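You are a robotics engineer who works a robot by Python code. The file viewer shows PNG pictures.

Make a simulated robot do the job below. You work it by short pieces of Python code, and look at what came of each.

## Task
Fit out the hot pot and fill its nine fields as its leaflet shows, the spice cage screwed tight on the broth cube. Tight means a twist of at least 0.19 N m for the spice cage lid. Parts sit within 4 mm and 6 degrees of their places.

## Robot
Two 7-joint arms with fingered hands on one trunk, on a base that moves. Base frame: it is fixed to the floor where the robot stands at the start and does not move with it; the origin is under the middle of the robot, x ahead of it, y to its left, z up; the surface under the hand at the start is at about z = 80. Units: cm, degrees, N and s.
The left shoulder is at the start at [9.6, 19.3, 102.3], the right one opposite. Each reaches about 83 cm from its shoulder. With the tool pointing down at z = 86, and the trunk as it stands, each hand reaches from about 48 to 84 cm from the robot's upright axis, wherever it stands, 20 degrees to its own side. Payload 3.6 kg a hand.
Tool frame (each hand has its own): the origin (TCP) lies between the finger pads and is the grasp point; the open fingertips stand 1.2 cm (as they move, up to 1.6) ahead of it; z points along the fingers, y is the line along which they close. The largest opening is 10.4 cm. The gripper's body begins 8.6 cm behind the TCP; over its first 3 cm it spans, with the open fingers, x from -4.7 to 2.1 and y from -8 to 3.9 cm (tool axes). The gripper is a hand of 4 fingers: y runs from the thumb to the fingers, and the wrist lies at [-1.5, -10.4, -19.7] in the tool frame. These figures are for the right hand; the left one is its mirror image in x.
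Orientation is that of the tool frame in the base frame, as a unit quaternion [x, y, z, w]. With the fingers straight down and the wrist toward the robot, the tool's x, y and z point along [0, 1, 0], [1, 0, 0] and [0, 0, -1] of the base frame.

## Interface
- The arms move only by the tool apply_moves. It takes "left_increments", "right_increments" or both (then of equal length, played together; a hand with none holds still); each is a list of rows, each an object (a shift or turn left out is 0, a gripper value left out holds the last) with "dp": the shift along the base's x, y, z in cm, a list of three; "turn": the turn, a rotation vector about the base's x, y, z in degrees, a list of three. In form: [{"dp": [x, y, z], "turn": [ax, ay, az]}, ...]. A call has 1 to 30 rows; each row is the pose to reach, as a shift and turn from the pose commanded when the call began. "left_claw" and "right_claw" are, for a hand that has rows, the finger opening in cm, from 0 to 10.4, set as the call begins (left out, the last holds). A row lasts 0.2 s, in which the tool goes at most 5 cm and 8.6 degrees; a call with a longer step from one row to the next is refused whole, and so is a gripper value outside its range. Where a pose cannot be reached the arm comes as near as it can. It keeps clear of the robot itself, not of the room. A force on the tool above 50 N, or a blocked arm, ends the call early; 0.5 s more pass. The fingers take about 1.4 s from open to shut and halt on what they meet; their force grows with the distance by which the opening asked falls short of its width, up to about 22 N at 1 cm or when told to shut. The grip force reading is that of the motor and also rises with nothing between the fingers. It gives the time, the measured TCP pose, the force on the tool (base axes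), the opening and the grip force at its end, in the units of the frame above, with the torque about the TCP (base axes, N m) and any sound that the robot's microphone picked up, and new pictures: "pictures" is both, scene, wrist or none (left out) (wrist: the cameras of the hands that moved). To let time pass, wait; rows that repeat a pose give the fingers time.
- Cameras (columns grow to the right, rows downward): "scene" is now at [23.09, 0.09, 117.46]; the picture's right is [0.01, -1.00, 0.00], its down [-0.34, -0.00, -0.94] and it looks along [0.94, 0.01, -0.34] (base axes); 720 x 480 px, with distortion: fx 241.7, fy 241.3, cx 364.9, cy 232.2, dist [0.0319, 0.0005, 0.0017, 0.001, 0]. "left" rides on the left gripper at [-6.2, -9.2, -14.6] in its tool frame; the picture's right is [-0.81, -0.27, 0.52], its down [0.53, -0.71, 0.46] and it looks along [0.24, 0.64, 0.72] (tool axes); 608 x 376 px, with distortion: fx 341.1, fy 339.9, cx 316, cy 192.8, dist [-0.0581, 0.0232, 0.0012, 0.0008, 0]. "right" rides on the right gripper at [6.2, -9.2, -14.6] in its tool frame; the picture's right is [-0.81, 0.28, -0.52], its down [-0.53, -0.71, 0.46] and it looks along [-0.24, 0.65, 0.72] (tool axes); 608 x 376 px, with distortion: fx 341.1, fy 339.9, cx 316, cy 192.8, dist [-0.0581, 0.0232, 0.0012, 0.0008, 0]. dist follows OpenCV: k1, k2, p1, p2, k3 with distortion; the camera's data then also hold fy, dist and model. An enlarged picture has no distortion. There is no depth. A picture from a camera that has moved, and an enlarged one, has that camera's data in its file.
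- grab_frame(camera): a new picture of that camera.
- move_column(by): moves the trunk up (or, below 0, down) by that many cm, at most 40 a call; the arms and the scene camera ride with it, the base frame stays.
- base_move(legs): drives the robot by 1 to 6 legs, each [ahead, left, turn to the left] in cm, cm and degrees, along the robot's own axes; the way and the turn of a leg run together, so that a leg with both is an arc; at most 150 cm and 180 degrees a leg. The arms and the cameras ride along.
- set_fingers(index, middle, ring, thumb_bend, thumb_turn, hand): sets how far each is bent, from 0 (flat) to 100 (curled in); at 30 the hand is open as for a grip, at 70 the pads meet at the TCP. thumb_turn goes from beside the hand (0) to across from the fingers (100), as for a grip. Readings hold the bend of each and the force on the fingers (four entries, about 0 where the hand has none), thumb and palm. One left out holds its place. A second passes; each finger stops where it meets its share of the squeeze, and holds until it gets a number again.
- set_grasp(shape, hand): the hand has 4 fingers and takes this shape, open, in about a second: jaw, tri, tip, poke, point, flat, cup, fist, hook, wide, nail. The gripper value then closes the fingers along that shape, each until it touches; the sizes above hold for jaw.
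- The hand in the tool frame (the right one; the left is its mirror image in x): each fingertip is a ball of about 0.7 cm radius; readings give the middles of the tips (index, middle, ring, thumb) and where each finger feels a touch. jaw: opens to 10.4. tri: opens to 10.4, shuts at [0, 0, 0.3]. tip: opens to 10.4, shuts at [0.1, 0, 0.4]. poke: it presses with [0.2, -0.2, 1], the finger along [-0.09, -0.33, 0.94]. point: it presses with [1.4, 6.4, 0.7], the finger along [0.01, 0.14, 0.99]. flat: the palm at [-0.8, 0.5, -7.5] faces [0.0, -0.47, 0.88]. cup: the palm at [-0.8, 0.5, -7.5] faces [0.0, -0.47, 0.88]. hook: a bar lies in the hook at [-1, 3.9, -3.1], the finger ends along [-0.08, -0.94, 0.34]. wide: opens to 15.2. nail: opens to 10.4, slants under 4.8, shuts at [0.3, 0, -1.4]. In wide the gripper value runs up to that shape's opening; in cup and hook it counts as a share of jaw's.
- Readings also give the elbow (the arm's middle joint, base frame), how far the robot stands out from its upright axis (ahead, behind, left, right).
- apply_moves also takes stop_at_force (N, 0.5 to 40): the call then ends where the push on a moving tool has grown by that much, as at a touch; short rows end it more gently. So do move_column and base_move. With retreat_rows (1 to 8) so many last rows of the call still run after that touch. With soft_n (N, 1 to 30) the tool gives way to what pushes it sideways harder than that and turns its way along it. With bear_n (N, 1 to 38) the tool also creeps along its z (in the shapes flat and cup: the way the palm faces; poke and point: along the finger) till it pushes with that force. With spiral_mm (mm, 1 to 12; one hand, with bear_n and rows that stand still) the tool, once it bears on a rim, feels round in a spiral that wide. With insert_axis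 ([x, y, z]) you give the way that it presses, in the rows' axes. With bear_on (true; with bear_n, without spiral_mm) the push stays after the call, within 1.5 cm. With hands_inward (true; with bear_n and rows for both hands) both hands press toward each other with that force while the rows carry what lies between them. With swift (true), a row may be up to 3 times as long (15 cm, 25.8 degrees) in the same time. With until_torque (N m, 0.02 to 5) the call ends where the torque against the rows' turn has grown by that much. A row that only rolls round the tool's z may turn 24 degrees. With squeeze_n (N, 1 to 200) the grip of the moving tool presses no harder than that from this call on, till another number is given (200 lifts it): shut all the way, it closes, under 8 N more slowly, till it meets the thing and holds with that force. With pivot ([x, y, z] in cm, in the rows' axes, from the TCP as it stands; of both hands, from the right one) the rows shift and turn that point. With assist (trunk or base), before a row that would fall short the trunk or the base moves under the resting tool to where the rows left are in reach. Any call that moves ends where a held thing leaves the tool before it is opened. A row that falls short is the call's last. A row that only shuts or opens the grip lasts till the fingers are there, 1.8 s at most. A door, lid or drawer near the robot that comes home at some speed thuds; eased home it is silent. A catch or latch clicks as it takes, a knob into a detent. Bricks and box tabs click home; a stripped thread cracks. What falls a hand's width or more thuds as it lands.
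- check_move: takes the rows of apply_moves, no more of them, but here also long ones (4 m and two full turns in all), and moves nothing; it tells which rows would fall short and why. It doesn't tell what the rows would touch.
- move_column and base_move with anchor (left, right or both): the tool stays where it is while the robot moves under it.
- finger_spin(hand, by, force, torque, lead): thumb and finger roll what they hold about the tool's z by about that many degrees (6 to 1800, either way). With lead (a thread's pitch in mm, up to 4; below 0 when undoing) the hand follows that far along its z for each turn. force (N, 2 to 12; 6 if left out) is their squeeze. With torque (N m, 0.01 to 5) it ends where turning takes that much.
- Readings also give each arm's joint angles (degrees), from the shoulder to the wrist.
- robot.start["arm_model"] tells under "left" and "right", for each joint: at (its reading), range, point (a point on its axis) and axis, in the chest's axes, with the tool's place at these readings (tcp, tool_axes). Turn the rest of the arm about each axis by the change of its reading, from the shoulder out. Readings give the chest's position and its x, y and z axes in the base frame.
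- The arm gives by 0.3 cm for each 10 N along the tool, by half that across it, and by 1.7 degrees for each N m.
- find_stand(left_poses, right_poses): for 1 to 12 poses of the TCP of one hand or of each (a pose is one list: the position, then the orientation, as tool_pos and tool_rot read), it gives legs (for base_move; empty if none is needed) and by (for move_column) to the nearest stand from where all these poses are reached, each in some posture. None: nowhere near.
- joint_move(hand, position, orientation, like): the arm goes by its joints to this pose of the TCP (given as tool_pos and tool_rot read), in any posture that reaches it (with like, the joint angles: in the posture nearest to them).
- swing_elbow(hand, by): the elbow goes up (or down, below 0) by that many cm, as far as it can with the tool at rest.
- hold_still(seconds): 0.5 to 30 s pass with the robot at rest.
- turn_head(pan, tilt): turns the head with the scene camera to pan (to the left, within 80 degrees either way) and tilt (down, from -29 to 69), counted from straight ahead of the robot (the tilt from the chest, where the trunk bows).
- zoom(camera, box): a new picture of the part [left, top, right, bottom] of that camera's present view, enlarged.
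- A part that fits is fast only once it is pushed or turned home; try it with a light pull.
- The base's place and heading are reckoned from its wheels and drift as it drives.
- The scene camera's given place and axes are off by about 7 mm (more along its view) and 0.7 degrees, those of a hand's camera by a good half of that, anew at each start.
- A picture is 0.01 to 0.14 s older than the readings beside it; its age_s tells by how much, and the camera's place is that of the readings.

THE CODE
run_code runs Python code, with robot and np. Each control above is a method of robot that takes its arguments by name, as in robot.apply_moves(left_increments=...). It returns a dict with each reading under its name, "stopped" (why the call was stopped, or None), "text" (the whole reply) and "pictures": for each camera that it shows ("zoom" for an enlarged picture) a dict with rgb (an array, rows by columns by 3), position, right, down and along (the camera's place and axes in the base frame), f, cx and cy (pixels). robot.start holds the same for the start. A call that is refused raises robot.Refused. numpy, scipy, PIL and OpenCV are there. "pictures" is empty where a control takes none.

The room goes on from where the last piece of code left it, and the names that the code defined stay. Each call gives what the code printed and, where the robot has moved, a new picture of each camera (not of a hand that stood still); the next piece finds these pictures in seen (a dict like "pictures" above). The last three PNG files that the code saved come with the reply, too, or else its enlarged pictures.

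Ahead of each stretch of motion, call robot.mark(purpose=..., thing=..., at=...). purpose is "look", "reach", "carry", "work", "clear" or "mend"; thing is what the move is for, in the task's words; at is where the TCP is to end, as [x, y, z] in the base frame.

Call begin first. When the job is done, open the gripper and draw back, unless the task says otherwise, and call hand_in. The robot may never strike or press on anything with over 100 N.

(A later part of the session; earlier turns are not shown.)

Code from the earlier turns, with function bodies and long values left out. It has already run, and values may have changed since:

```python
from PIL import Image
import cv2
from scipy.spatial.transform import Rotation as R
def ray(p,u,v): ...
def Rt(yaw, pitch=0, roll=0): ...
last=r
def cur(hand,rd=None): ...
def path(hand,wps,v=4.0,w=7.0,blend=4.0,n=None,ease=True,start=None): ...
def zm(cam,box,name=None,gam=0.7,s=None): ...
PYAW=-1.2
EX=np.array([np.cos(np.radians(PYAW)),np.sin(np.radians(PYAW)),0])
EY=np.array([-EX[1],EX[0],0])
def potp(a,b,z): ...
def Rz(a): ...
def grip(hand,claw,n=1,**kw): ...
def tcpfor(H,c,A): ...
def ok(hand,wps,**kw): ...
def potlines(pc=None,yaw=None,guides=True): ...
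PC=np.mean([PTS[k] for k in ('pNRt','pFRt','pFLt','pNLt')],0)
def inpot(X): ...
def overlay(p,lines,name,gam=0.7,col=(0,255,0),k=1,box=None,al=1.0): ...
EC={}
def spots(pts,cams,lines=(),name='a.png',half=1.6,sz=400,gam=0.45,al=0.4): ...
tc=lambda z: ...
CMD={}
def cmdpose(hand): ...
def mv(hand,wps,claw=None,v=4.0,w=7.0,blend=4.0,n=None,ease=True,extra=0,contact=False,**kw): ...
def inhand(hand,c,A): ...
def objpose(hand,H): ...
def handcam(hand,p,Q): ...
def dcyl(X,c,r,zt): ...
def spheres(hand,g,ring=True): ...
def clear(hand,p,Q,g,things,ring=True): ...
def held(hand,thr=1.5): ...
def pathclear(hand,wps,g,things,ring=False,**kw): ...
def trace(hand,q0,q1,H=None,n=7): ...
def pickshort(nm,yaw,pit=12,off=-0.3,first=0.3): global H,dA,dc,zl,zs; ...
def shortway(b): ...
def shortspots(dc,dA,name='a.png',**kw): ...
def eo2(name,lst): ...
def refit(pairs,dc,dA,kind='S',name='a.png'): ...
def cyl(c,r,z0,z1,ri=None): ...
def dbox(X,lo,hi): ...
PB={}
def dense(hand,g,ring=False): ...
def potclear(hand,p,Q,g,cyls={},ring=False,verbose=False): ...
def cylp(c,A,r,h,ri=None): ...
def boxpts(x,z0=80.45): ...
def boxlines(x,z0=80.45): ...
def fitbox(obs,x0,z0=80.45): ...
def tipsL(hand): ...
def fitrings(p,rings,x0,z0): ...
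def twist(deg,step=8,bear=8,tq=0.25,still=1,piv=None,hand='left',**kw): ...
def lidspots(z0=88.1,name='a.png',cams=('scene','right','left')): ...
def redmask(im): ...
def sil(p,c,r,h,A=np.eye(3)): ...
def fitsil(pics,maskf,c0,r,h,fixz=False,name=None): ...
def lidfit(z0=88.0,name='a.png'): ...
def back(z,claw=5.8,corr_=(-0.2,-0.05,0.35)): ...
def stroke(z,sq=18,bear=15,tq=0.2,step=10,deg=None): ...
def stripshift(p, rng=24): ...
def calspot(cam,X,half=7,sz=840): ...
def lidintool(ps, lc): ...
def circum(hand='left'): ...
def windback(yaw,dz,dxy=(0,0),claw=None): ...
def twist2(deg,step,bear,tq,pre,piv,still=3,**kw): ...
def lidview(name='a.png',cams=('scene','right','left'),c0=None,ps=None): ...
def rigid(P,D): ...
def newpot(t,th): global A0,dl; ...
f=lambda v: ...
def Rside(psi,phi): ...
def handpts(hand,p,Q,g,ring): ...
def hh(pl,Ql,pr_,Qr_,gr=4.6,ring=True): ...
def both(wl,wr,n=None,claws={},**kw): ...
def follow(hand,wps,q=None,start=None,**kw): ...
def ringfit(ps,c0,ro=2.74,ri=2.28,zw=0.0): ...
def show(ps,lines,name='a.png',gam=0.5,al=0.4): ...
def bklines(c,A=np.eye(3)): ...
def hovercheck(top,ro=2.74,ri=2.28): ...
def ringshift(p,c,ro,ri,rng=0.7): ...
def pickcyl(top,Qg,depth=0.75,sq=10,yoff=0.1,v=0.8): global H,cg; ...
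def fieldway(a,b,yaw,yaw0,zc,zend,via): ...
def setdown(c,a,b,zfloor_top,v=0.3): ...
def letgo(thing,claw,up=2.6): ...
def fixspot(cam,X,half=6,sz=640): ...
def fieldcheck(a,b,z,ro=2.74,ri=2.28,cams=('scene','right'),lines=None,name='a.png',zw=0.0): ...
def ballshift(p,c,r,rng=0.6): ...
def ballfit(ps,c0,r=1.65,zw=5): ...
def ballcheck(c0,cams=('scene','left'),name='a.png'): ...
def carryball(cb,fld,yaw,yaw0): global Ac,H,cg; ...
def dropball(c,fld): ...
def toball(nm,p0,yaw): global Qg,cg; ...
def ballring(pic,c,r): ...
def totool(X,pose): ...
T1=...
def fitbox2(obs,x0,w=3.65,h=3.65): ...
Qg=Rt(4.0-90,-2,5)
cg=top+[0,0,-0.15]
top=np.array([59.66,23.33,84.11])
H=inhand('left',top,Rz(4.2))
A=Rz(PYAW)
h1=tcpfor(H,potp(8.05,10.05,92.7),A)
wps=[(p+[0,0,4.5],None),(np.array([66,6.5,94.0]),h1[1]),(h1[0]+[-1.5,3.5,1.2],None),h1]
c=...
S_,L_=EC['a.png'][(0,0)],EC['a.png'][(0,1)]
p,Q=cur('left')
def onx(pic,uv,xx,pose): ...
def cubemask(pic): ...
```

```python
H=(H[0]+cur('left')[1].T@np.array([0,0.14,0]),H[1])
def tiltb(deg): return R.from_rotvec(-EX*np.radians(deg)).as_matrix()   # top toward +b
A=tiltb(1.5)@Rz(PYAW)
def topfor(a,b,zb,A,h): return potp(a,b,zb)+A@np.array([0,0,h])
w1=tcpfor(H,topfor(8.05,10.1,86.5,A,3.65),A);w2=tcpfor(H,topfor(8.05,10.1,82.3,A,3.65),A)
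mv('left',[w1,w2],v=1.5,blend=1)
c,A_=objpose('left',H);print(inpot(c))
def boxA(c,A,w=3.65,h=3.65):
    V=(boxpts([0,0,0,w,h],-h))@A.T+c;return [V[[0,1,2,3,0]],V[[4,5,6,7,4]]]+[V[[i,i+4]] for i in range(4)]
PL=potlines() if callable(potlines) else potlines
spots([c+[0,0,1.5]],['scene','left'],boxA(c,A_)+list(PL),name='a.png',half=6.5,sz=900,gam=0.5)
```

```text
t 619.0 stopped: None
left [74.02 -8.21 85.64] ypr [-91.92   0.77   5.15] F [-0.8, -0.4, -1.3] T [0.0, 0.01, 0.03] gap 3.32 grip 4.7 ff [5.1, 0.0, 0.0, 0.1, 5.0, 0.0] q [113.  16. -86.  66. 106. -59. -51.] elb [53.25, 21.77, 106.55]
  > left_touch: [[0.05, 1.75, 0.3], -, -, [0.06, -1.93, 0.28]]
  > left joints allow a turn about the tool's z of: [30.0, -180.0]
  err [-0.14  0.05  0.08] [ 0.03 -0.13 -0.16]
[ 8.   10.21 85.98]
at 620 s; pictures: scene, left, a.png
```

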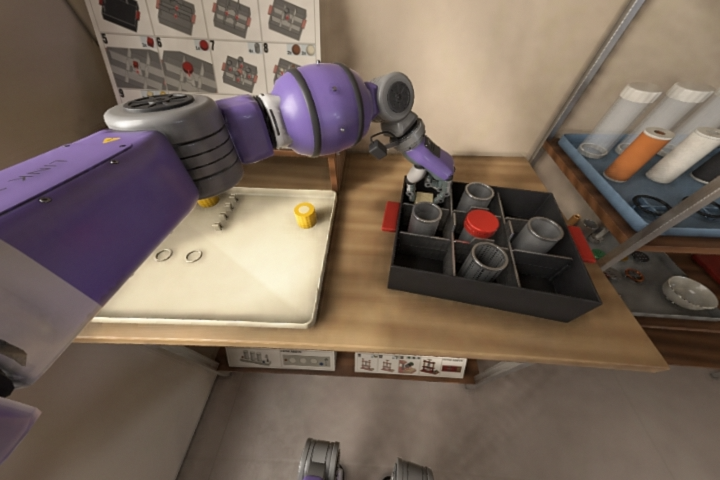

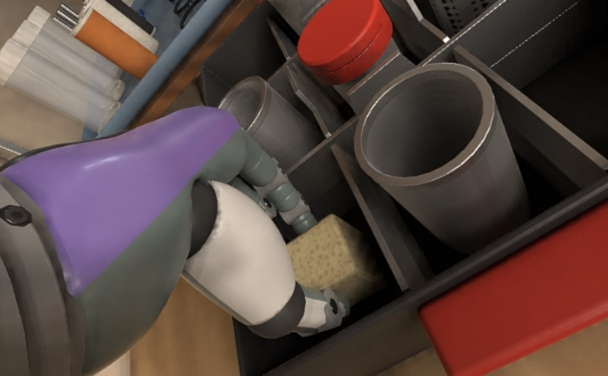

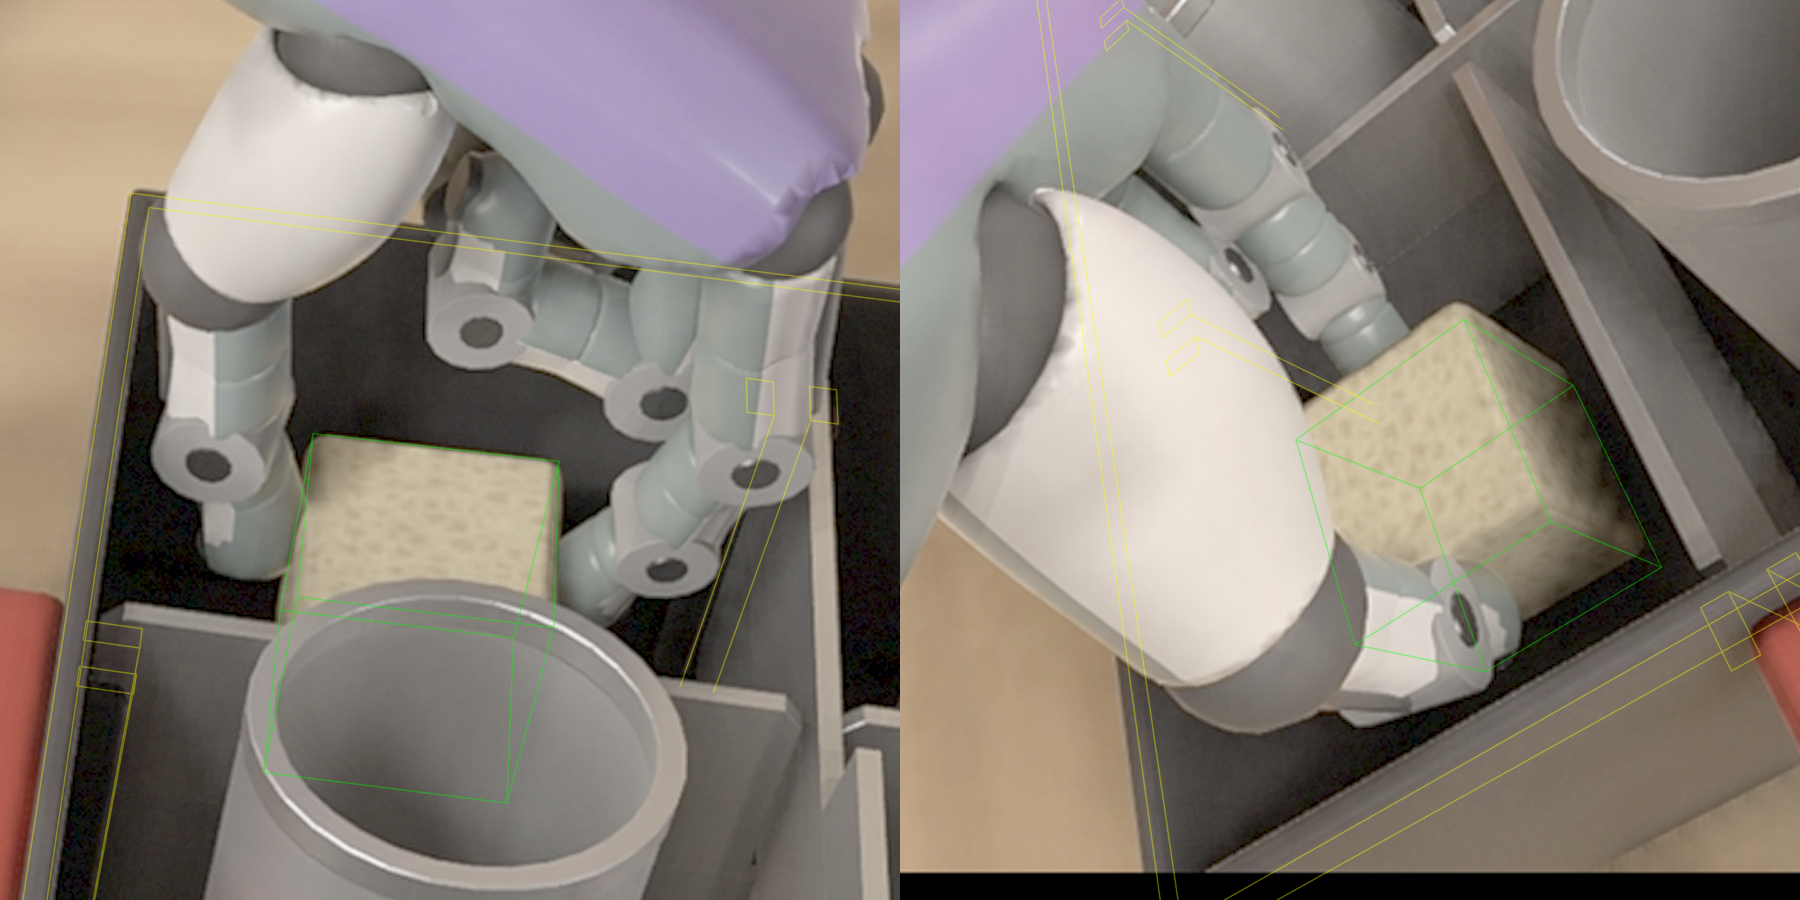

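```python
w3=tcpfor(H,topfor(8.05,10.1,80.62-0.2,A,3.65),A)
mv('left',[w3],v=0.3,stop_at_force=2.0,contact=True)
print(last['left_fingertips'])
c=cur('left')[0]+cur('left')[1]@H[0];A_=cur('left')[1]@H[1];print(inpot(c))
spots([c+[0,0,1.5]],['scene','left'],boxA(c,A_)+list(PL),name='a.png',half=6.5,sz=900,gam=0.5)
```

```text
t 624.1 stopped: stopped in row 9 (left hand): the force on the tool changed by as much as was asked; the commanded pose now lies on the row's line, as far along as the tool got
left [73.89 -8.43 83.87] ypr [-91.69   0.77   5.26] F [-0.1, 0.2, 1.7] T [0.01, 0.02, -0.01] gap 3.34 grip 4.7 ff [5.1, 0.1, 0.0, 0.1, 5.3, 0.0] q [111.  16. -86.  65. 105. -58. -52.] elb [52.94, 21.69, 106.09]
  > left_touch: [[-0.02, 1.77, 0.37], -, -, [0.06, -1.96, 0.26]]
  > left joints allow a turn about the tool's z of: [30.0, -180.0]
  > stopped in row 9 (left hand): the force on the tool changed by as much as was asked; the commanded pose now lies on the row's line, as far along as the tool got
  err [-0.27 -0.17  0.19] [ 0.02 -0.24  0.07]
[[0.02, 2.25, 0.45], [0.85, -0.33, -5.69], [2.51, -0.45, -6.43], [-0.01, -2.57, 0.39]]
[ 7.79 10.02 84.26]
at 625 s; pictures: scene, left, a.png
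```

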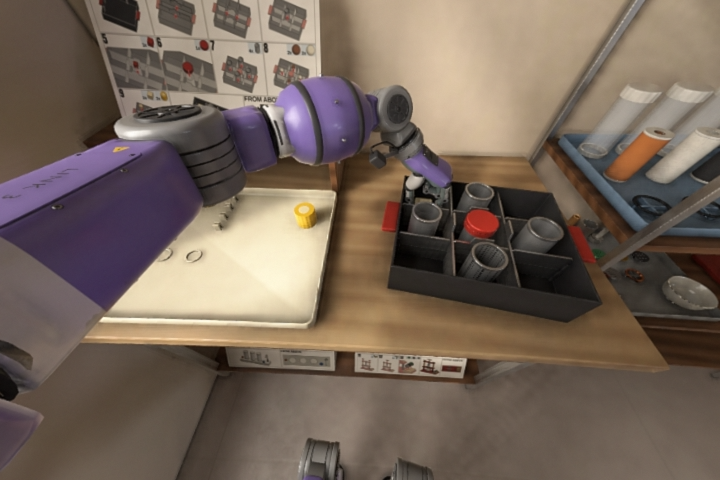

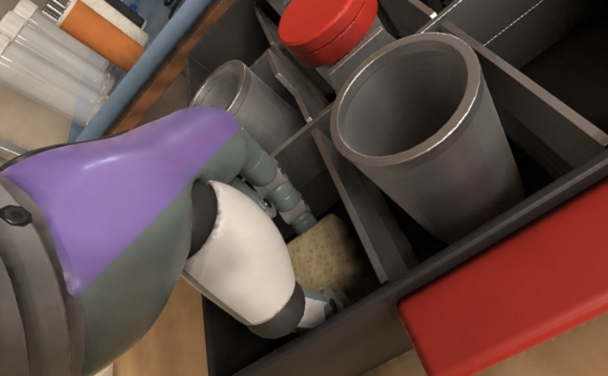

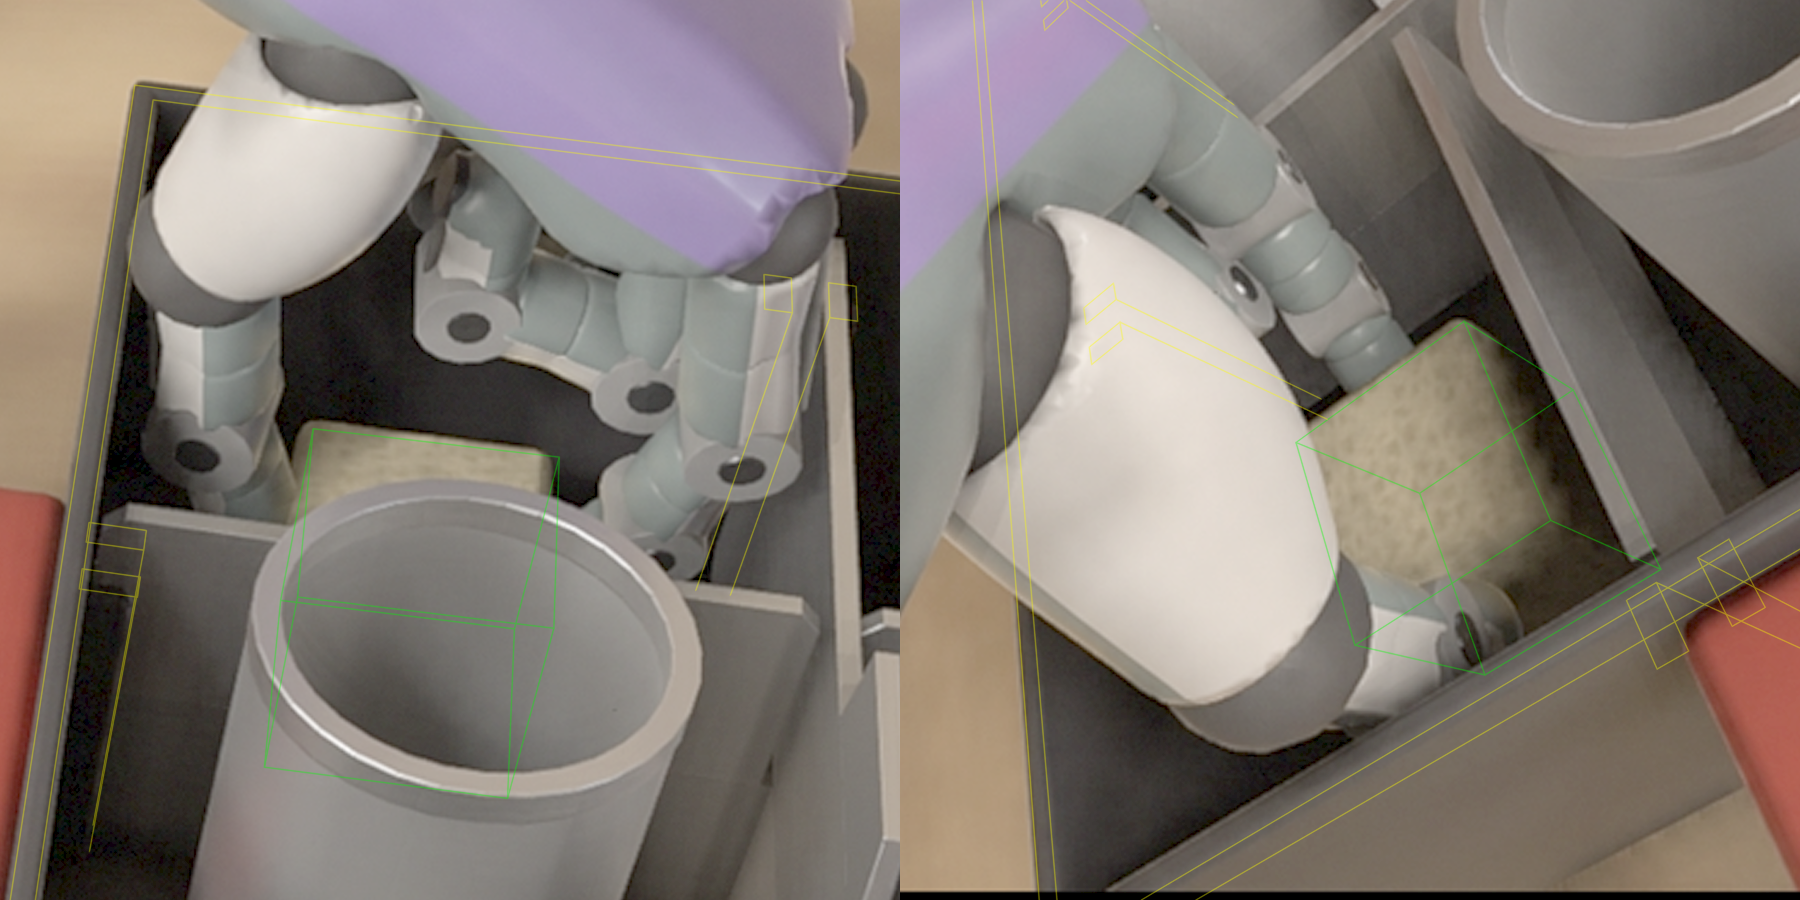

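```python
p0=cmdpose('left')[0]
robot.mark(purpose='clear',thing='tofu cube',at=list(p0+[0,0,7.5]))
grip('left',3.95,1);print(last['left_fingertips'])
if max(last['left_finger forces'])<0.6:
    mv('left',[(p0+[0,0,7.5],None)],v=1.5)
c=potp(8.05,10.05,84.27)
spots([c+[0,0,1.5]],['scene','left'],boxA(c,Rz(PYAW))+list(PL),name='a.png',half=6.5,sz=900,gam=0.45)
```

```text
t 625.8 stopped: None
left [73.89 -8.44 83.83] ypr [-91.69   0.77   5.26] F [0.2, 0.1, -0.2] T [0.01, -0.02, -0.01] gap 3.88 grip 0.0 ff [0.1, 0.0, 0.1, 0.1, 0.0, 0.1] q [111.  16. -86.  65. 105. -58. -52.] elb [53.18, 21.65, 106.07]
  > left_mean force: [0.21, -0.02, 0.26]
  > right_mean force: [0.03, 0.0, 0.29]
  > left joints allow a turn about the tool's z of: [30.0, -180.0]
[[-0.02, 2.63, 0.41], [0.89, -0.48, -5.4], [2.53, -0.58, -6.14], [0.03, -2.81, 0.31]]
t 627.7 stopped: None
left [74.04 -8.32 91.37] ypr [-91.69   0.77   5.26] F [0.4, 1.5, -0.2] T [0.03, 0.02, -0.01] gap 3.87 grip 0.0 ff [0.0, 0.1, 0.1, 0.1, 0.1, 0.0] q [117.  17. -82.  67. 106. -64. -48.] elb [53.25, 22.29, 109.51]
  > left joints allow a turn about the tool's z of: [40.0, -180.0]
  err [0.15 0.11 0.  ] [0. 0. 0.]
at 628 s; pictures: scene, left, a.png
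```

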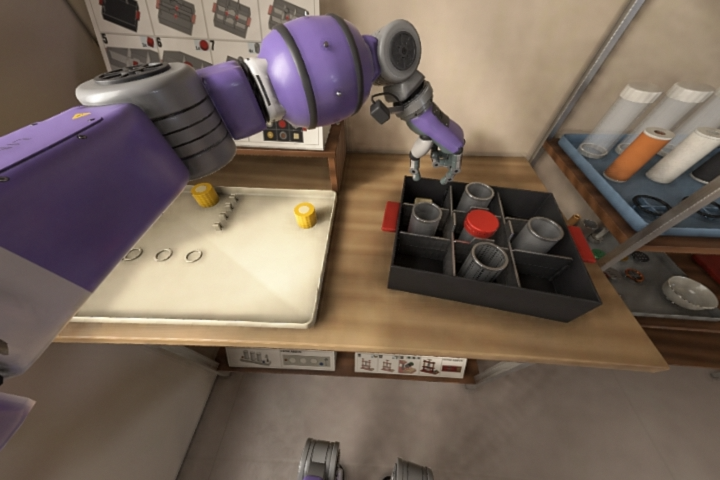

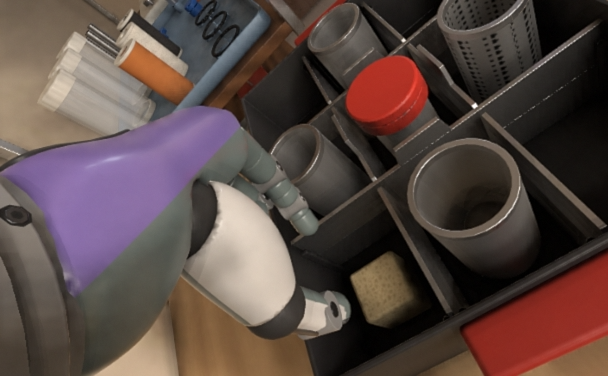

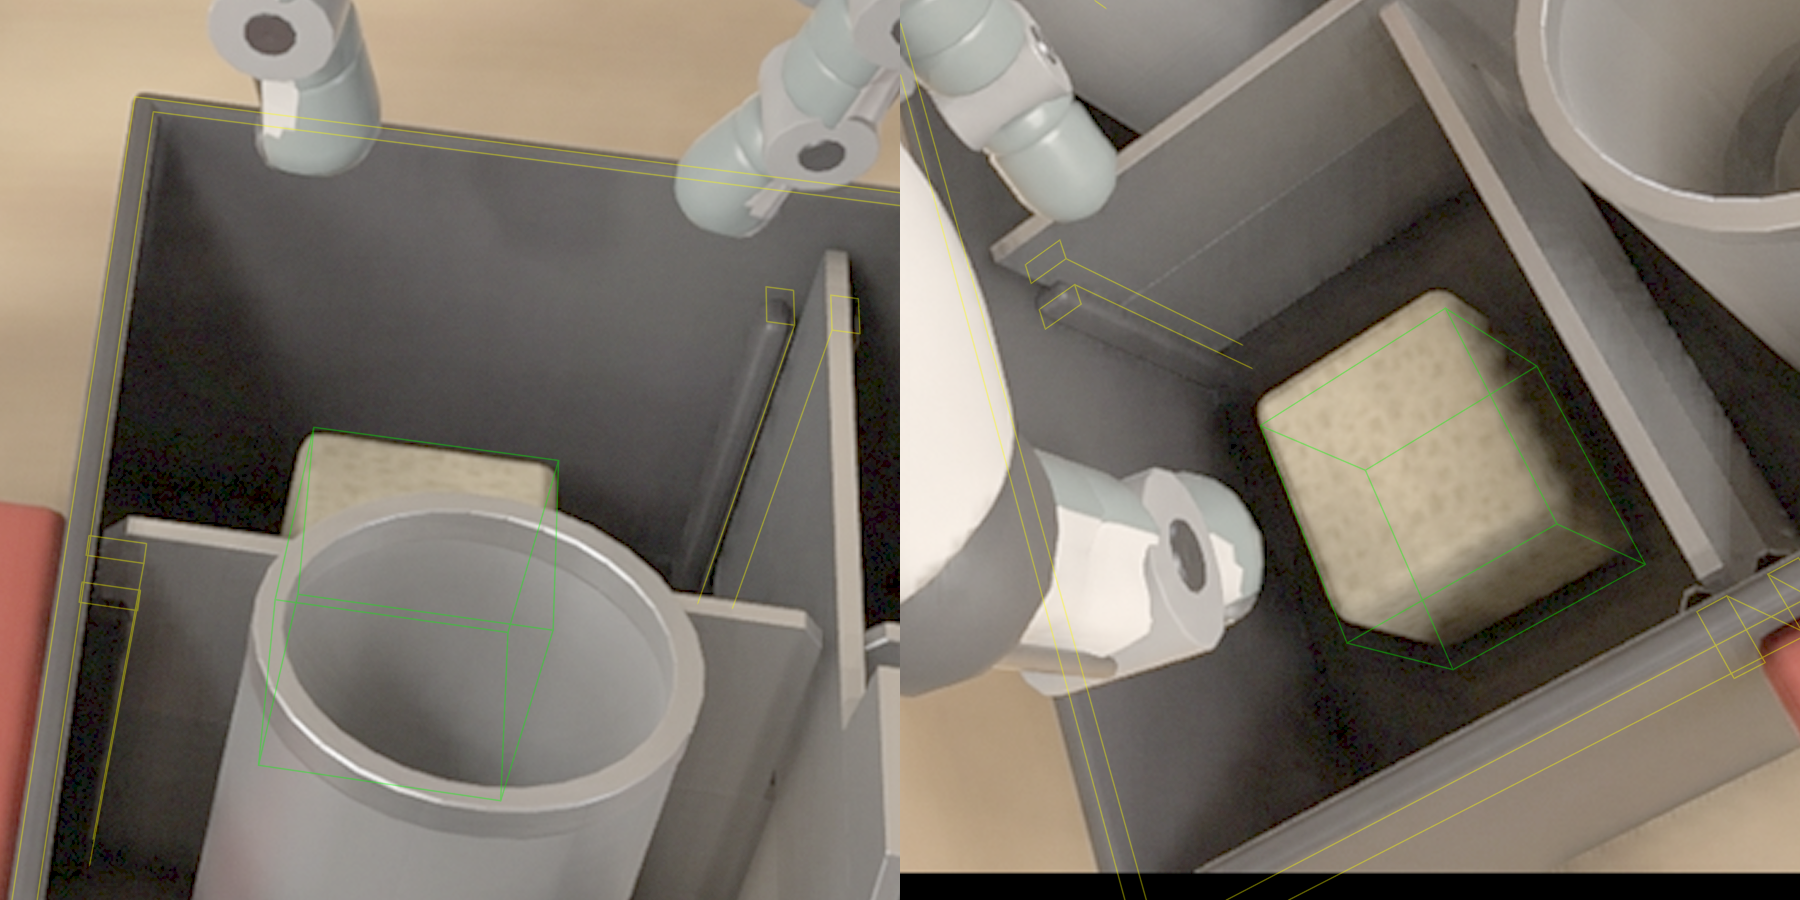

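```python
def tipmodel(h):
    d=h-2.41;S=[]
    def disc(c,r,hw):
        for x in(-hw,0,hw):
            for t in np.linspace(0,2*np.pi,16,endpoint=False): S.append([c[0]+x,c[1]+r*np.cos(t),c[2]+r*np.sin(t),0.03])
    def cap(a,b,ra,rb,n=6):
        for t in np.linspace(0,1,n): S.append([*(np.array(a)*(1-t)+np.array(b)*t),ra*(1-t)+rb*t])
    tip=(0,h-.15,.45);DIP=(-.05,3.22+.95*d,-.9);PIP=(-.2,3.9+.7*d,-3.2);MCP=(-.5,2.7,-7)
    cap(tip,DIP,.75,.75);cap(DIP,PIP,.75,.8);cap(PIP,MCP,.8,1.1);disc(DIP,.72,.7);disc(PIP,.78,.78)
    for x,y,z,tp in((1.2,2.6,-3.0,(.9,-.4,-5.3)),(2.9,2.4,-3.6,(2.5,-.7,-6.2))):
        disc((x,y,z),.78,.78);cap((x,y,z),(x+.1,2.5,-7.2),.8,1.1);cap((x,y,z),(x-.1,y-2.7,z-.9),.8,.75);cap((x-.1,y-2.7,z-.9),tp,.75,.75)
    tt=(0,-h-.15,.39);IP=(0,-3.5-.8*d,-1.69);TM=(0,-3.75-.5*d,-4.9)
    cap(tt,IP,.8,.85);disc(IP,.8,.8);cap(IP,(0,-3.7-.55*d,-4.0),.85,.92);S.append([*TM,1.27]);cap(TM,(.3,-3.6-.2*d,-7.5),1.27,2.1)
    S+= [[.5,-5,-9.5,2.4],[1.3,-4,-12,3.6],[1.5,-7,-16,3.8],[-6.2,-9.2,-14.6,2.8],[0,1,-9,2.4],[2.6,1,-9.5,2.4],[2.6,-3,-10.5,2.4]]
    return np.array(S,float)
CY={k:(potp(a,b,89.77),2.74,9) for k,(a,b) in dict(far=(8.07,.06),near=(-8.07,.04),right=(-.1,-10.05),left=(0,10.22)).items()}
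def tclear(p,Q,h,n=3):
    S=tipmodel(h);X=p+S[:,:3]@Q.T;Y=np.c_[(X-PC)@EX,(X-PC)@EY,X[:,2]]
    r={k:float((dbox(Y,*b)-S[:,3]).min()) for k,b in PB.items()}
    for k,(cc,rr,hh) in CY.items():
        dr=np.hypot(*(X[:,:2]-cc[:2]).T)-rr;dz=X[:,2]-cc[2];r[k]=float((np.where((dr>0)&(dz>0),np.hypot(dr,dz),np.maximum(dr,dz))-S[:,3]).min())
    return sorted((round(v,2),k) for k,v in r.items())[:n]
def best(a,b,ztop,h,yaws,pitches=range(-10,12,2),rolls=range(0,17,4),depth=0.55):
    out=[]
    for y in yaws:
        o=[]
        for pi in pitches:
            for ro in rolls:
                Q=Rt(y+PYAW,pi,ro);p=potp(a,b,ztop-depth)-Q@np.array([0,-.12,.42]);cl=tclear(p,Q,h);o.append((cl[0][0]-0.004*(abs(pi)+ro),y,pi,ro,cl))
        out.append(max(o))
    for o in out: print(o[1:])
print('check tofu1',tclear(potp(8.05,10.13,83.85)+[0.06,-0.22,0],Rt(-91.7,-0.8,5.2),2.72))
print('tofu nr');best(-8.05,-10.05,84.27,2.72,[-90],pitches=range(-4,6))
print('corn fr');best(8.05,-10.05,84.65,3.14,[-50,-55,-60,-65,-70])
print('corn nl');best(-8.05,10.05,84.65,3.14,[-45,-50,-55,-60,-65,-70,-110,-115,-120,-125])
```

```text
check tofu1 [(-0.2, 'S1'), (0.07, 'Wb1'), (0.36, 'Wa1')]
tofu nr
(-90, 4, 0, [(0.01, 'S-1'), (0.07, 'Wb-1'), (0.19, 'L-1')])
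corn fr
(-50, 0, 12, [(-0.06, 'L1'), (-0.03, 'Wa1'), (-0.03, 'Wb-1')])
(-55, 8, 8, [(-0.01, 'L1'), (0.08, 'Wa1'), (0.1, 'Wb-1')])
(-60, 10, 8, [(0.1, 'Wb-1'), (0.17, 'Wa1'), (0.21, 'L1')])
(-65, 10, 8, [(0.03, 'Wb-1'), (0.06, 'S-1'), (0.18, 'Wa1')])
(-70, 6, 4, [(-0.03, 'Wa1'), (-0.03, 'Wb-1'), (-0.02, 'S-1')])
corn nl
(-45, 0, 0, [(-0.03, 'L-1'), (-0.03, 'Wa-1'), (0.35, 'left')])
(-50, 2, 0, [(0.1, 'Wa-1'), (0.17, 'L-1'), (0.44, 'S1')])
(-55, 4, 0, [(0.26, 'L-1'), (0.35, 'Wa-1'), (0.35, 'Wb1')])
(-60, 4, 0, [(0.18, 'Wb1'), (0.26, 'L-1'), (0.31, 'S1')])
(-65, 4, 4, [(0.1, 'Wb1'), (0.16, 'S1'), (0.48, 'L-1')])
(-70, 2, 0, [(0.0, 'Wb1'), (0.01, 'S1'), (0.16, 'L-1')])
(-110, 2, 0, [(0.0, 'Wb1'), (0.07, 'S1'), (1.11, 'L-1')])
(-115, 2, 0, [(0.1, 'Wb1'), (0.15, 'S1'), (0.74, 'Wa-1')])
(-120, 2, 0, [(0.23, 'Wb1'), (0.29, 'S1'), (0.38, 'Wa-1')])
(-125, 6, 0, [(0.17, 'Wb1'), (0.22, 'Wa-1'), (0.37, 'L-1')])
at 628 s; pictures: none, as the robot has not moved
```

```python
def best(a,b,ztop,h,yaws,pitches=range(-4,11,1),rolls=range(0,19,3),depth=0.45):
    for y in yaws:
        o=[]
        for pi in pitches:
            for ro in rolls:
                Q=Rt(y+PYAW,pi,ro);p=potp(a,b,ztop-depth-(h-.3)*abs(np.sin(np.radians(pi))))-Q@np.array([0,-.12,.42]);cl=tclear(p,Q,h);o.append((cl[0][0]-0.004*(abs(pi)+ro),y,pi,ro,cl))
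        print(max(o)[1:])
print('corn fr');best(8.05,-10.05,84.65,3.1,[-52,-56,-60,-64,-68])
print('corn nl');best(-8.05,10.05,84.65,3.1,[-53,-56,-59])
print('tofu nr');best(-8.05,-10.05,84.27,2.72,[-90,-87])
T2=np.array([66.07,58.66,45.9,3.65,3.65])
w=[(np.array([68,4,94.]),Rt(-75,0,3)),(np.array([60,28,93.]),Rt(-10,0,3)),(np.array([62,52,90.5]),Rt(40,2,2)),(np.array([66.07,58.66,88]),Rt(45.9,3,2))]
print(ok('left',w+[(np.array([66.07,58.66,83.9]),None)]))
spots([[66.07,58.66,82.5],[69.67,43.57,82.5]],['scene'],boxlines(T2),name='a.png',half=9,sz=700,gam=0.7)
```

```text
corn fr
(-52, 1, 9, [(-0.03, 'Wa1'), (-0.03, 'Wb-1'), (0.05, 'L1')])
(-56, 2, 9, [(-0.03, 'Wa1'), (-0.03, 'Wb-1'), (0.25, 'L1')])
(-60, 9, 9, [(-0.0, 'Wb-1'), (0.03, 'Wa1'), (0.08, 'L1')])
(-64, 10, 9, [(0.01, 'Wb-1'), (0.06, 'S-1'), (0.07, 'Wa1')])
(-68, 6, 6, [(-0.03, 'Wa1'), (-0.03, 'Wb-1'), (0.08, 'S-1')])
corn nl
(-53, 2, 3, [(0.2, 'Wa-1'), (0.24, 'S1'), (0.34, 'L-1')])
(-56, 4, 3, [(0.24, 'Wa-1'), (0.25, 'S1'), (0.32, 'L-1')])
(-59, 3, 0, [(0.18, 'L-1'), (0.22, 'S1'), (0.26, 'Wb1')])
tofu nr
(-90, 4, 0, [(0.01, 'S-1'), (0.07, 'Wb-1'), (0.19, 'L-1')])
(-87, 4, 0, [(0.01, 'S-1'), (0.02, 'Wb-1'), (0.06, 'L-1')])
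OK
at 631 s; pictures: scene, a.png
```

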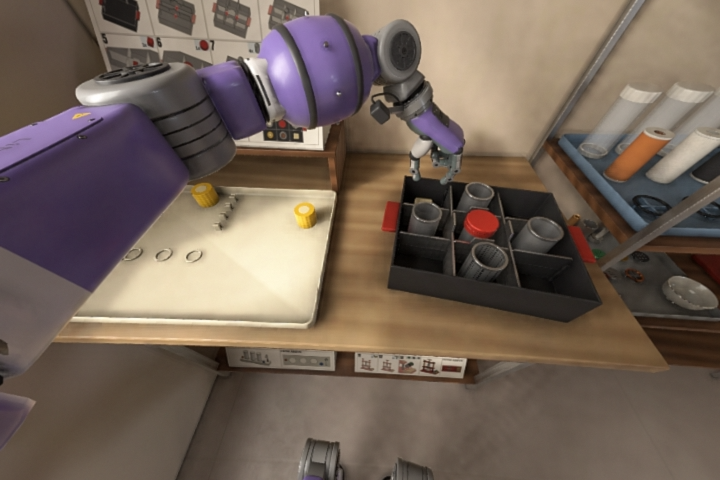

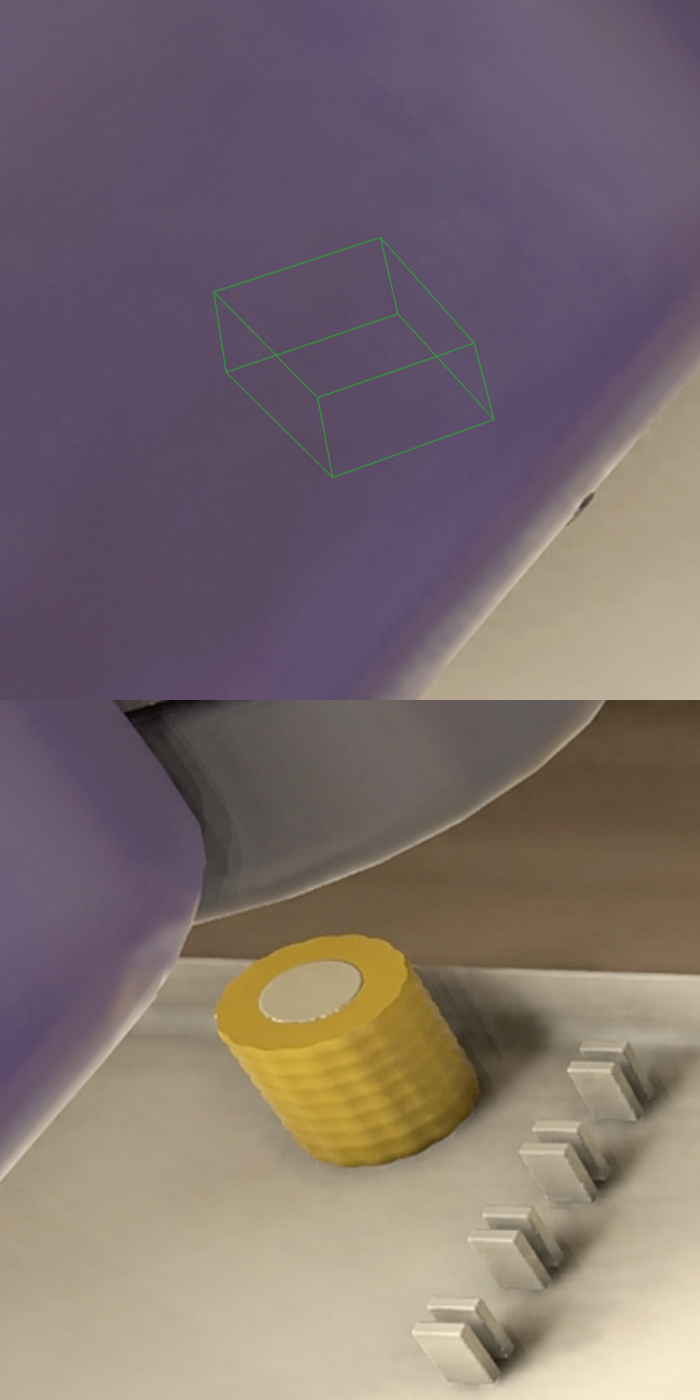

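```python
Qg=Rt(45.9,3,2)
w=[(np.array([66.5,3,93.5]),Rt(-70,0,3)),(np.array([59,28,92.5]),Rt(-10,1,3)),(np.array([62,52,90.]),Rt(40,2,2)),(np.array([66.0,58.5,87.6]),Qg)]
print(ok('left',w))
robot.mark(purpose='reach',thing='tofu cube',at=[66.07,58.66,83.97])
mv('left',w,claw=5.4,v=3.8,blend=5)
spots([[66.07,58.66,82.5]],['scene','left'],boxlines(T2),name='a.png',half=4,sz=700,gam=0.8)
```

```text
OK
t 638.1 stopped: None
left [66.19 58.62 87.52] ypr [46.01 -3.17  1.65] F [-0.3, 0.3, 0.3] T [0.01, -0.01, 0.0] gap 5.25 grip 0.0 ff [0.0, 0.0, 0.0, 0.0, 0.1, 0.0] q [116.  84. -92.  81.  57. -56.  56.] elb [29.16, 47.0, 111.19]
  > left joints allow a turn about the tool's z of: [80.0, -90.0]
  err [ 0.19  0.12 -0.08] [-0.12 -0.37  0.09]
at 639 s; pictures: scene, left, a.png
```

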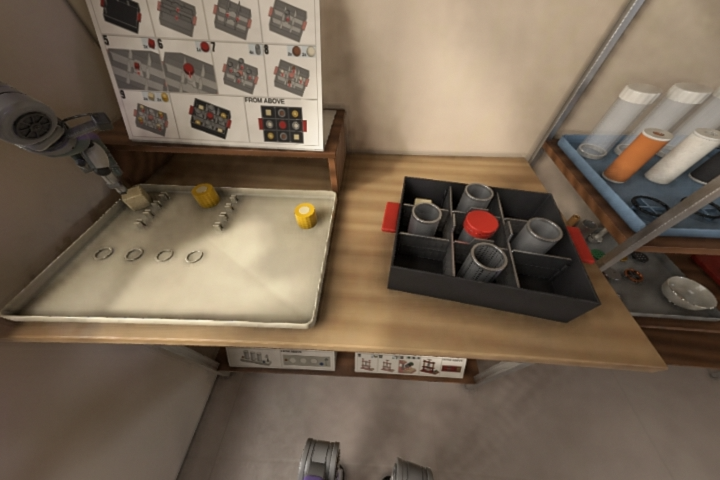

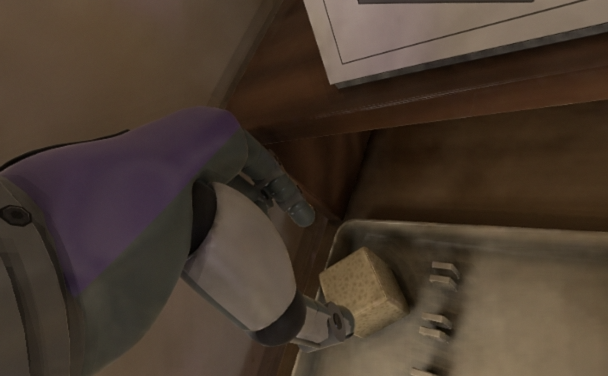

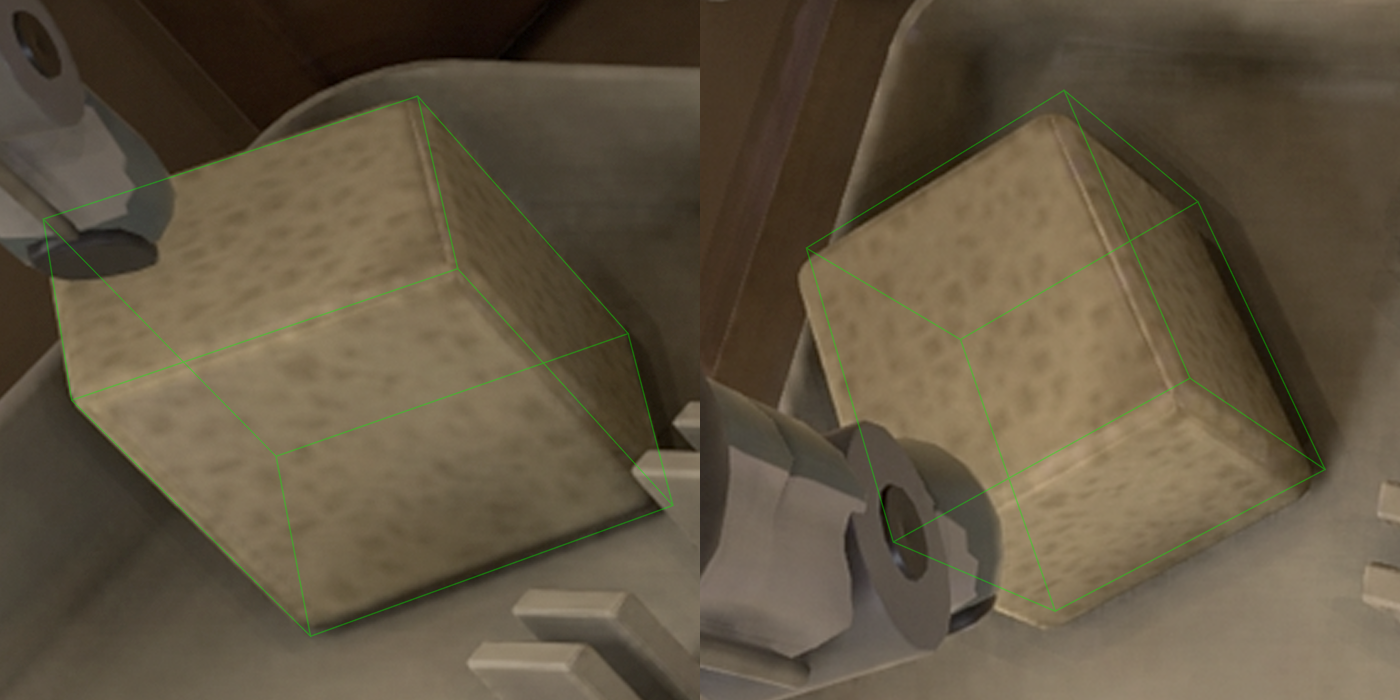

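```python
T2l=EC['a.png'][(0,1)]
obs=[(T2l,7,(93,268)),(T2l,6,(352,107)),(T2l,5,(476,400)),(T2l,1,(616,488)),(T2l,0,(345,634)),(T2l,2,(487,218))]
T2b=fitbox(obs,T2);T2c=fitbox2(obs,T2)
print(cmdpose('left')[0],cur('left')[0])
Image.fromarray(overlay(T2l,boxlines(T2b),None,gam=0.7,al=0.5)).save('a.png')
```

```text
[65.81 58.7  46.24  3.67  3.68] res 1.0
[65.8  58.63 46.25 80.57] res 1.1
[66.06 58.54 87.57] [66.19 58.62 87.52]
at 639 s; pictures: a.png
```

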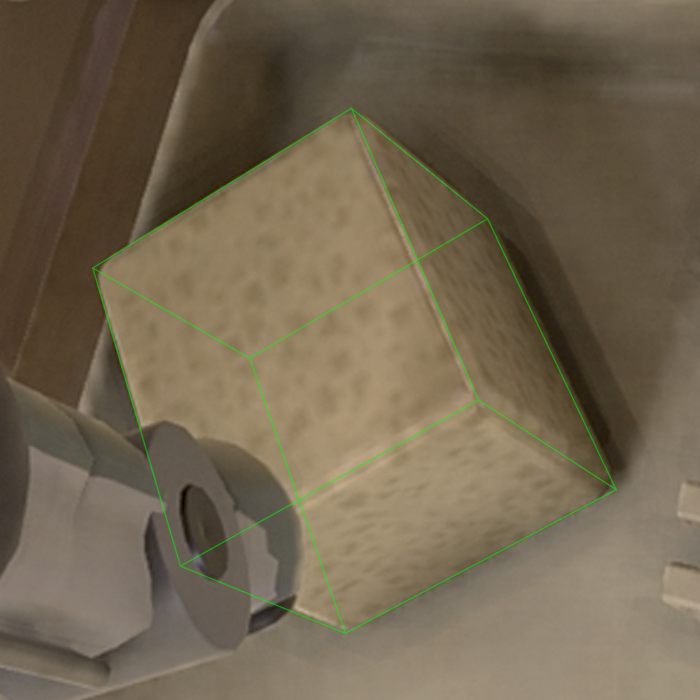

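```python
Qg=Rt(46.1,3,2)
top=np.array([65.72,58.6,84.11])
cg=top+[0,0,-0.14]+0.13*Qg[:,1]*[1,1,0]
mv('left',[(cg+[0,0,1.6],Qg),(cg,Qg)],claw=5.0,v=1.0,blend=0.5)
grip('left',0,2,squeeze_n=5)
if not held('left',3): grip('left',0,1)
print(last['left_fingertips'])
H=inhand('left',top,Rz(46.1));print(H[0])
spots([[66.07,58.66,83.5]],['scene','left'],boxlines(T2),name='a.png',half=4,sz=700,gam=0.7)
```

```text
t 642.0 stopped: None
left [65.92 58.75 84.12] ypr [45.86 -3.23  1.8 ] F [0.0, -0.8, 0.3] T [0.0, -0.01, 0.05] gap 4.95 grip 0.1 ff [0.1, 0.1, 0.0, 0.0, 0.0, 0.0] q [111.  83. -94.  80.  55. -51.  60.] elb [29.52, 46.74, 110.33]
  > left joints allow a turn about the tool's z of: [80.0, -90.0]
  err [0.11 0.06 0.15] [ 0.03 -0.3  -0.25]
t 643.8 stopped: None
left [65.93 58.74 84.13] ypr [45.86 -3.23  1.8 ] F [0.8, -0.2, 0.2] T [-0.01, 0.03, -0.04] gap 3.36 grip 4.7 ff [4.8, 0.0, 0.0, 0.0, 4.7, 0.1] q [111.  83. -94.  80.  55. -51.  60.] elb [29.52, 46.74, 110.33]
  > left_mean force: [-0.1, -0.06, 0.09]
  > left_touch: [[0.05, 1.72, 0.4], -, -, [0.06, -2.02, 0.3]]
  > right_mean force: [0.06, -0.08, -0.18]
  > left joints allow a turn about the tool's z of: [80.0, -90.0]
[[0.03, 2.3, 0.41], [0.89, -0.46, -5.44], [2.48, -0.68, -6.24], [-0.03, -2.64, 0.29]]
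[ 0.01 -0.15 -0.11]
at 644 s; pictures: scene, left, a.png
```

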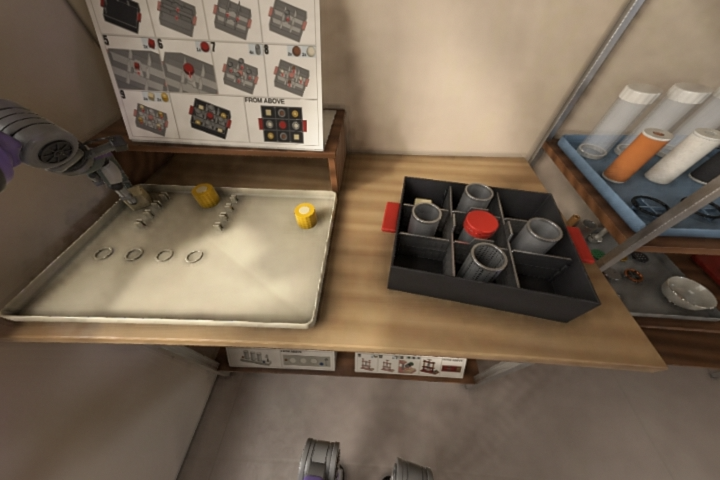

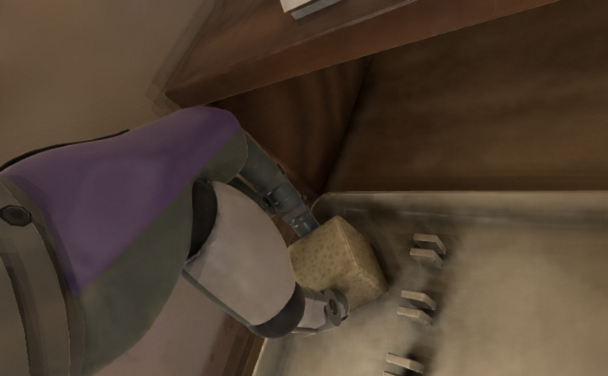

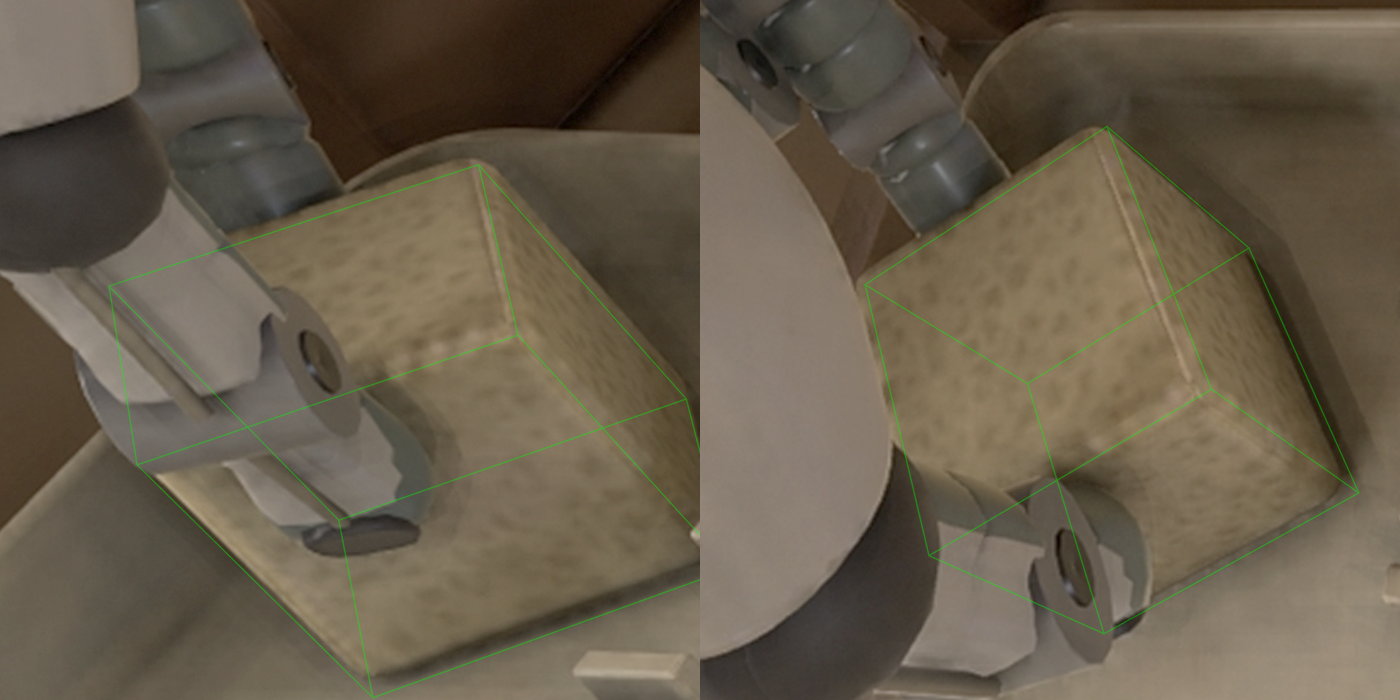

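```python
p,Q=cmdpose('left')
A=Rz(PYAW)
h1=tcpfor(H,potp(-8.05,-10.05,92.9),A)
def yawed(y): return Rz(y-46.1)@Q
wps=[(p+[-0.3,-0.4,4.5],None),(np.array([60,46,91.5]),yawed(25)),(np.array([57,16,94.5]),yawed(-45)),(np.array([57,-15,95]),yawed(-88)),(h1[0]+[0,1,2],h1[1]),h1]
print(ok('left',wps+[tcpfor(H,potp(-8.05,-10.05,84.2),A)]))
rows=path('left',wps,v=3.6,blend=4);print(len(rows),max(np.linalg.norm(np.diff([r['dp'] for r in rows],axis=0),axis=1)))
if ok('left',wps,v=3.6)=='OK':
    robot.mark(purpose='carry',thing='tofu cube',at=list(tcpfor(H,potp(-8.05,-10.05,84.27),A)[0]))
    mv('left',wps,v=3.6,blend=4)
    c,A_=objpose('left',H);print(inpot(c))
    spots([c+[0,0,-1.5]],['scene','left','right'],boxA(c,A_)+list(PL),name='a.png',half=5.5,sz=660,gam=0.7,al=0.6)
```

```text
OK
30 4.631406754787661
Traceback (most recent call last):
  File "code225", line 11, in <module>
    mv('left',wps,v=3.6,blend=4)
    ~~^^^^^^^^^^^^^^^^^^^^^^^^^^
  File "code67", line 18, in mv
    rd=do(robot.apply_moves,(hand,),**kw)
  File "code16", line 44, in do
    rd=fn(**kw); last=rd; brief(rd,hands); return rd
Refused: row 6 steps farther than a row can; nothing moved
at 647 s; pictures: scene
```

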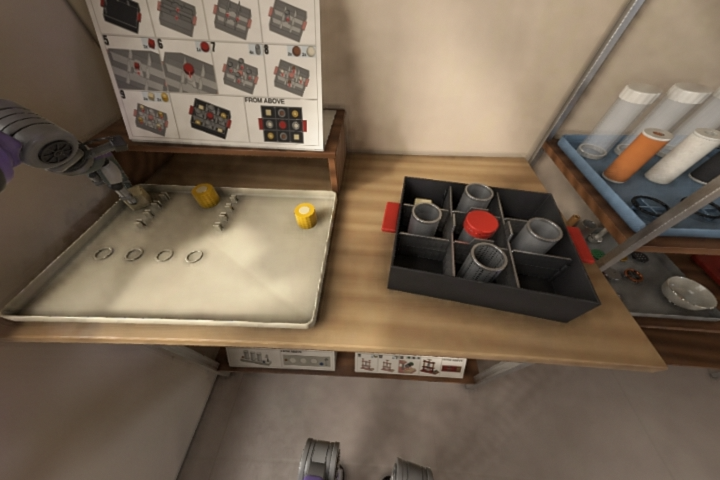

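```python
wps=[(p+[-0.3,-0.4,4.5],None),(np.array([60,46,91.5]),yawed(25)),(np.array([57,16,94.5]),yawed(-26)),(np.array([57,-15,95]),yawed(-76)),(h1[0]+[0,0.6,2],h1[1]),h1]
rows=path('left',wps,v=3.6,w=7,blend=4);Rs=R.from_rotvec([r['turn'] for r in rows],degrees=True)
print(max(np.linalg.norm(np.diff([r['dp'] for r in rows],axis=0),axis=1)),np.degrees((Rs[1:]*Rs[:-1].inv()).magnitude()).max())
if ok('left',wps,v=3.6)=='OK':
    mv('left',wps,v=3.6,blend=4)
    c,A_=objpose('left',H);print(inpot(c))
    spots([c+[0,0,-1.5]],['scene','left','right'],boxA(c,A_)+list(PL),name='a.png',half=5.5,sz=660,gam=0.7,al=0.6)
```

```text
4.2096200729609885 8.185372364090824
t 655.1 stopped: None
left [ 57.61 -27.65  92.77] ypr [-1.02 -2.98  1.73] F [-0.1, 0.3, -0.1] T [0.03, 0.0, 0.0] gap 3.41 grip 5.1 ff [4.4, 0.0, 0.0, 0.1, 4.4, 0.0] q [125. -21. -92.  83.  55. -98. 102.] elb [50.56, 2.0, 113.26]
  > left_touch: [[-0.06, 1.8, 0.39], -, -, [-0.01, -2.02, 0.26]]
  > left joints allow a turn about the tool's z of: [140.0, 0.0]
  err [-0.01  0.14 -0.03] [-0.22  0.08  0.47]
[ -8.05 -10.02  92.89]
at 656 s; pictures: scene, left, a.png
```

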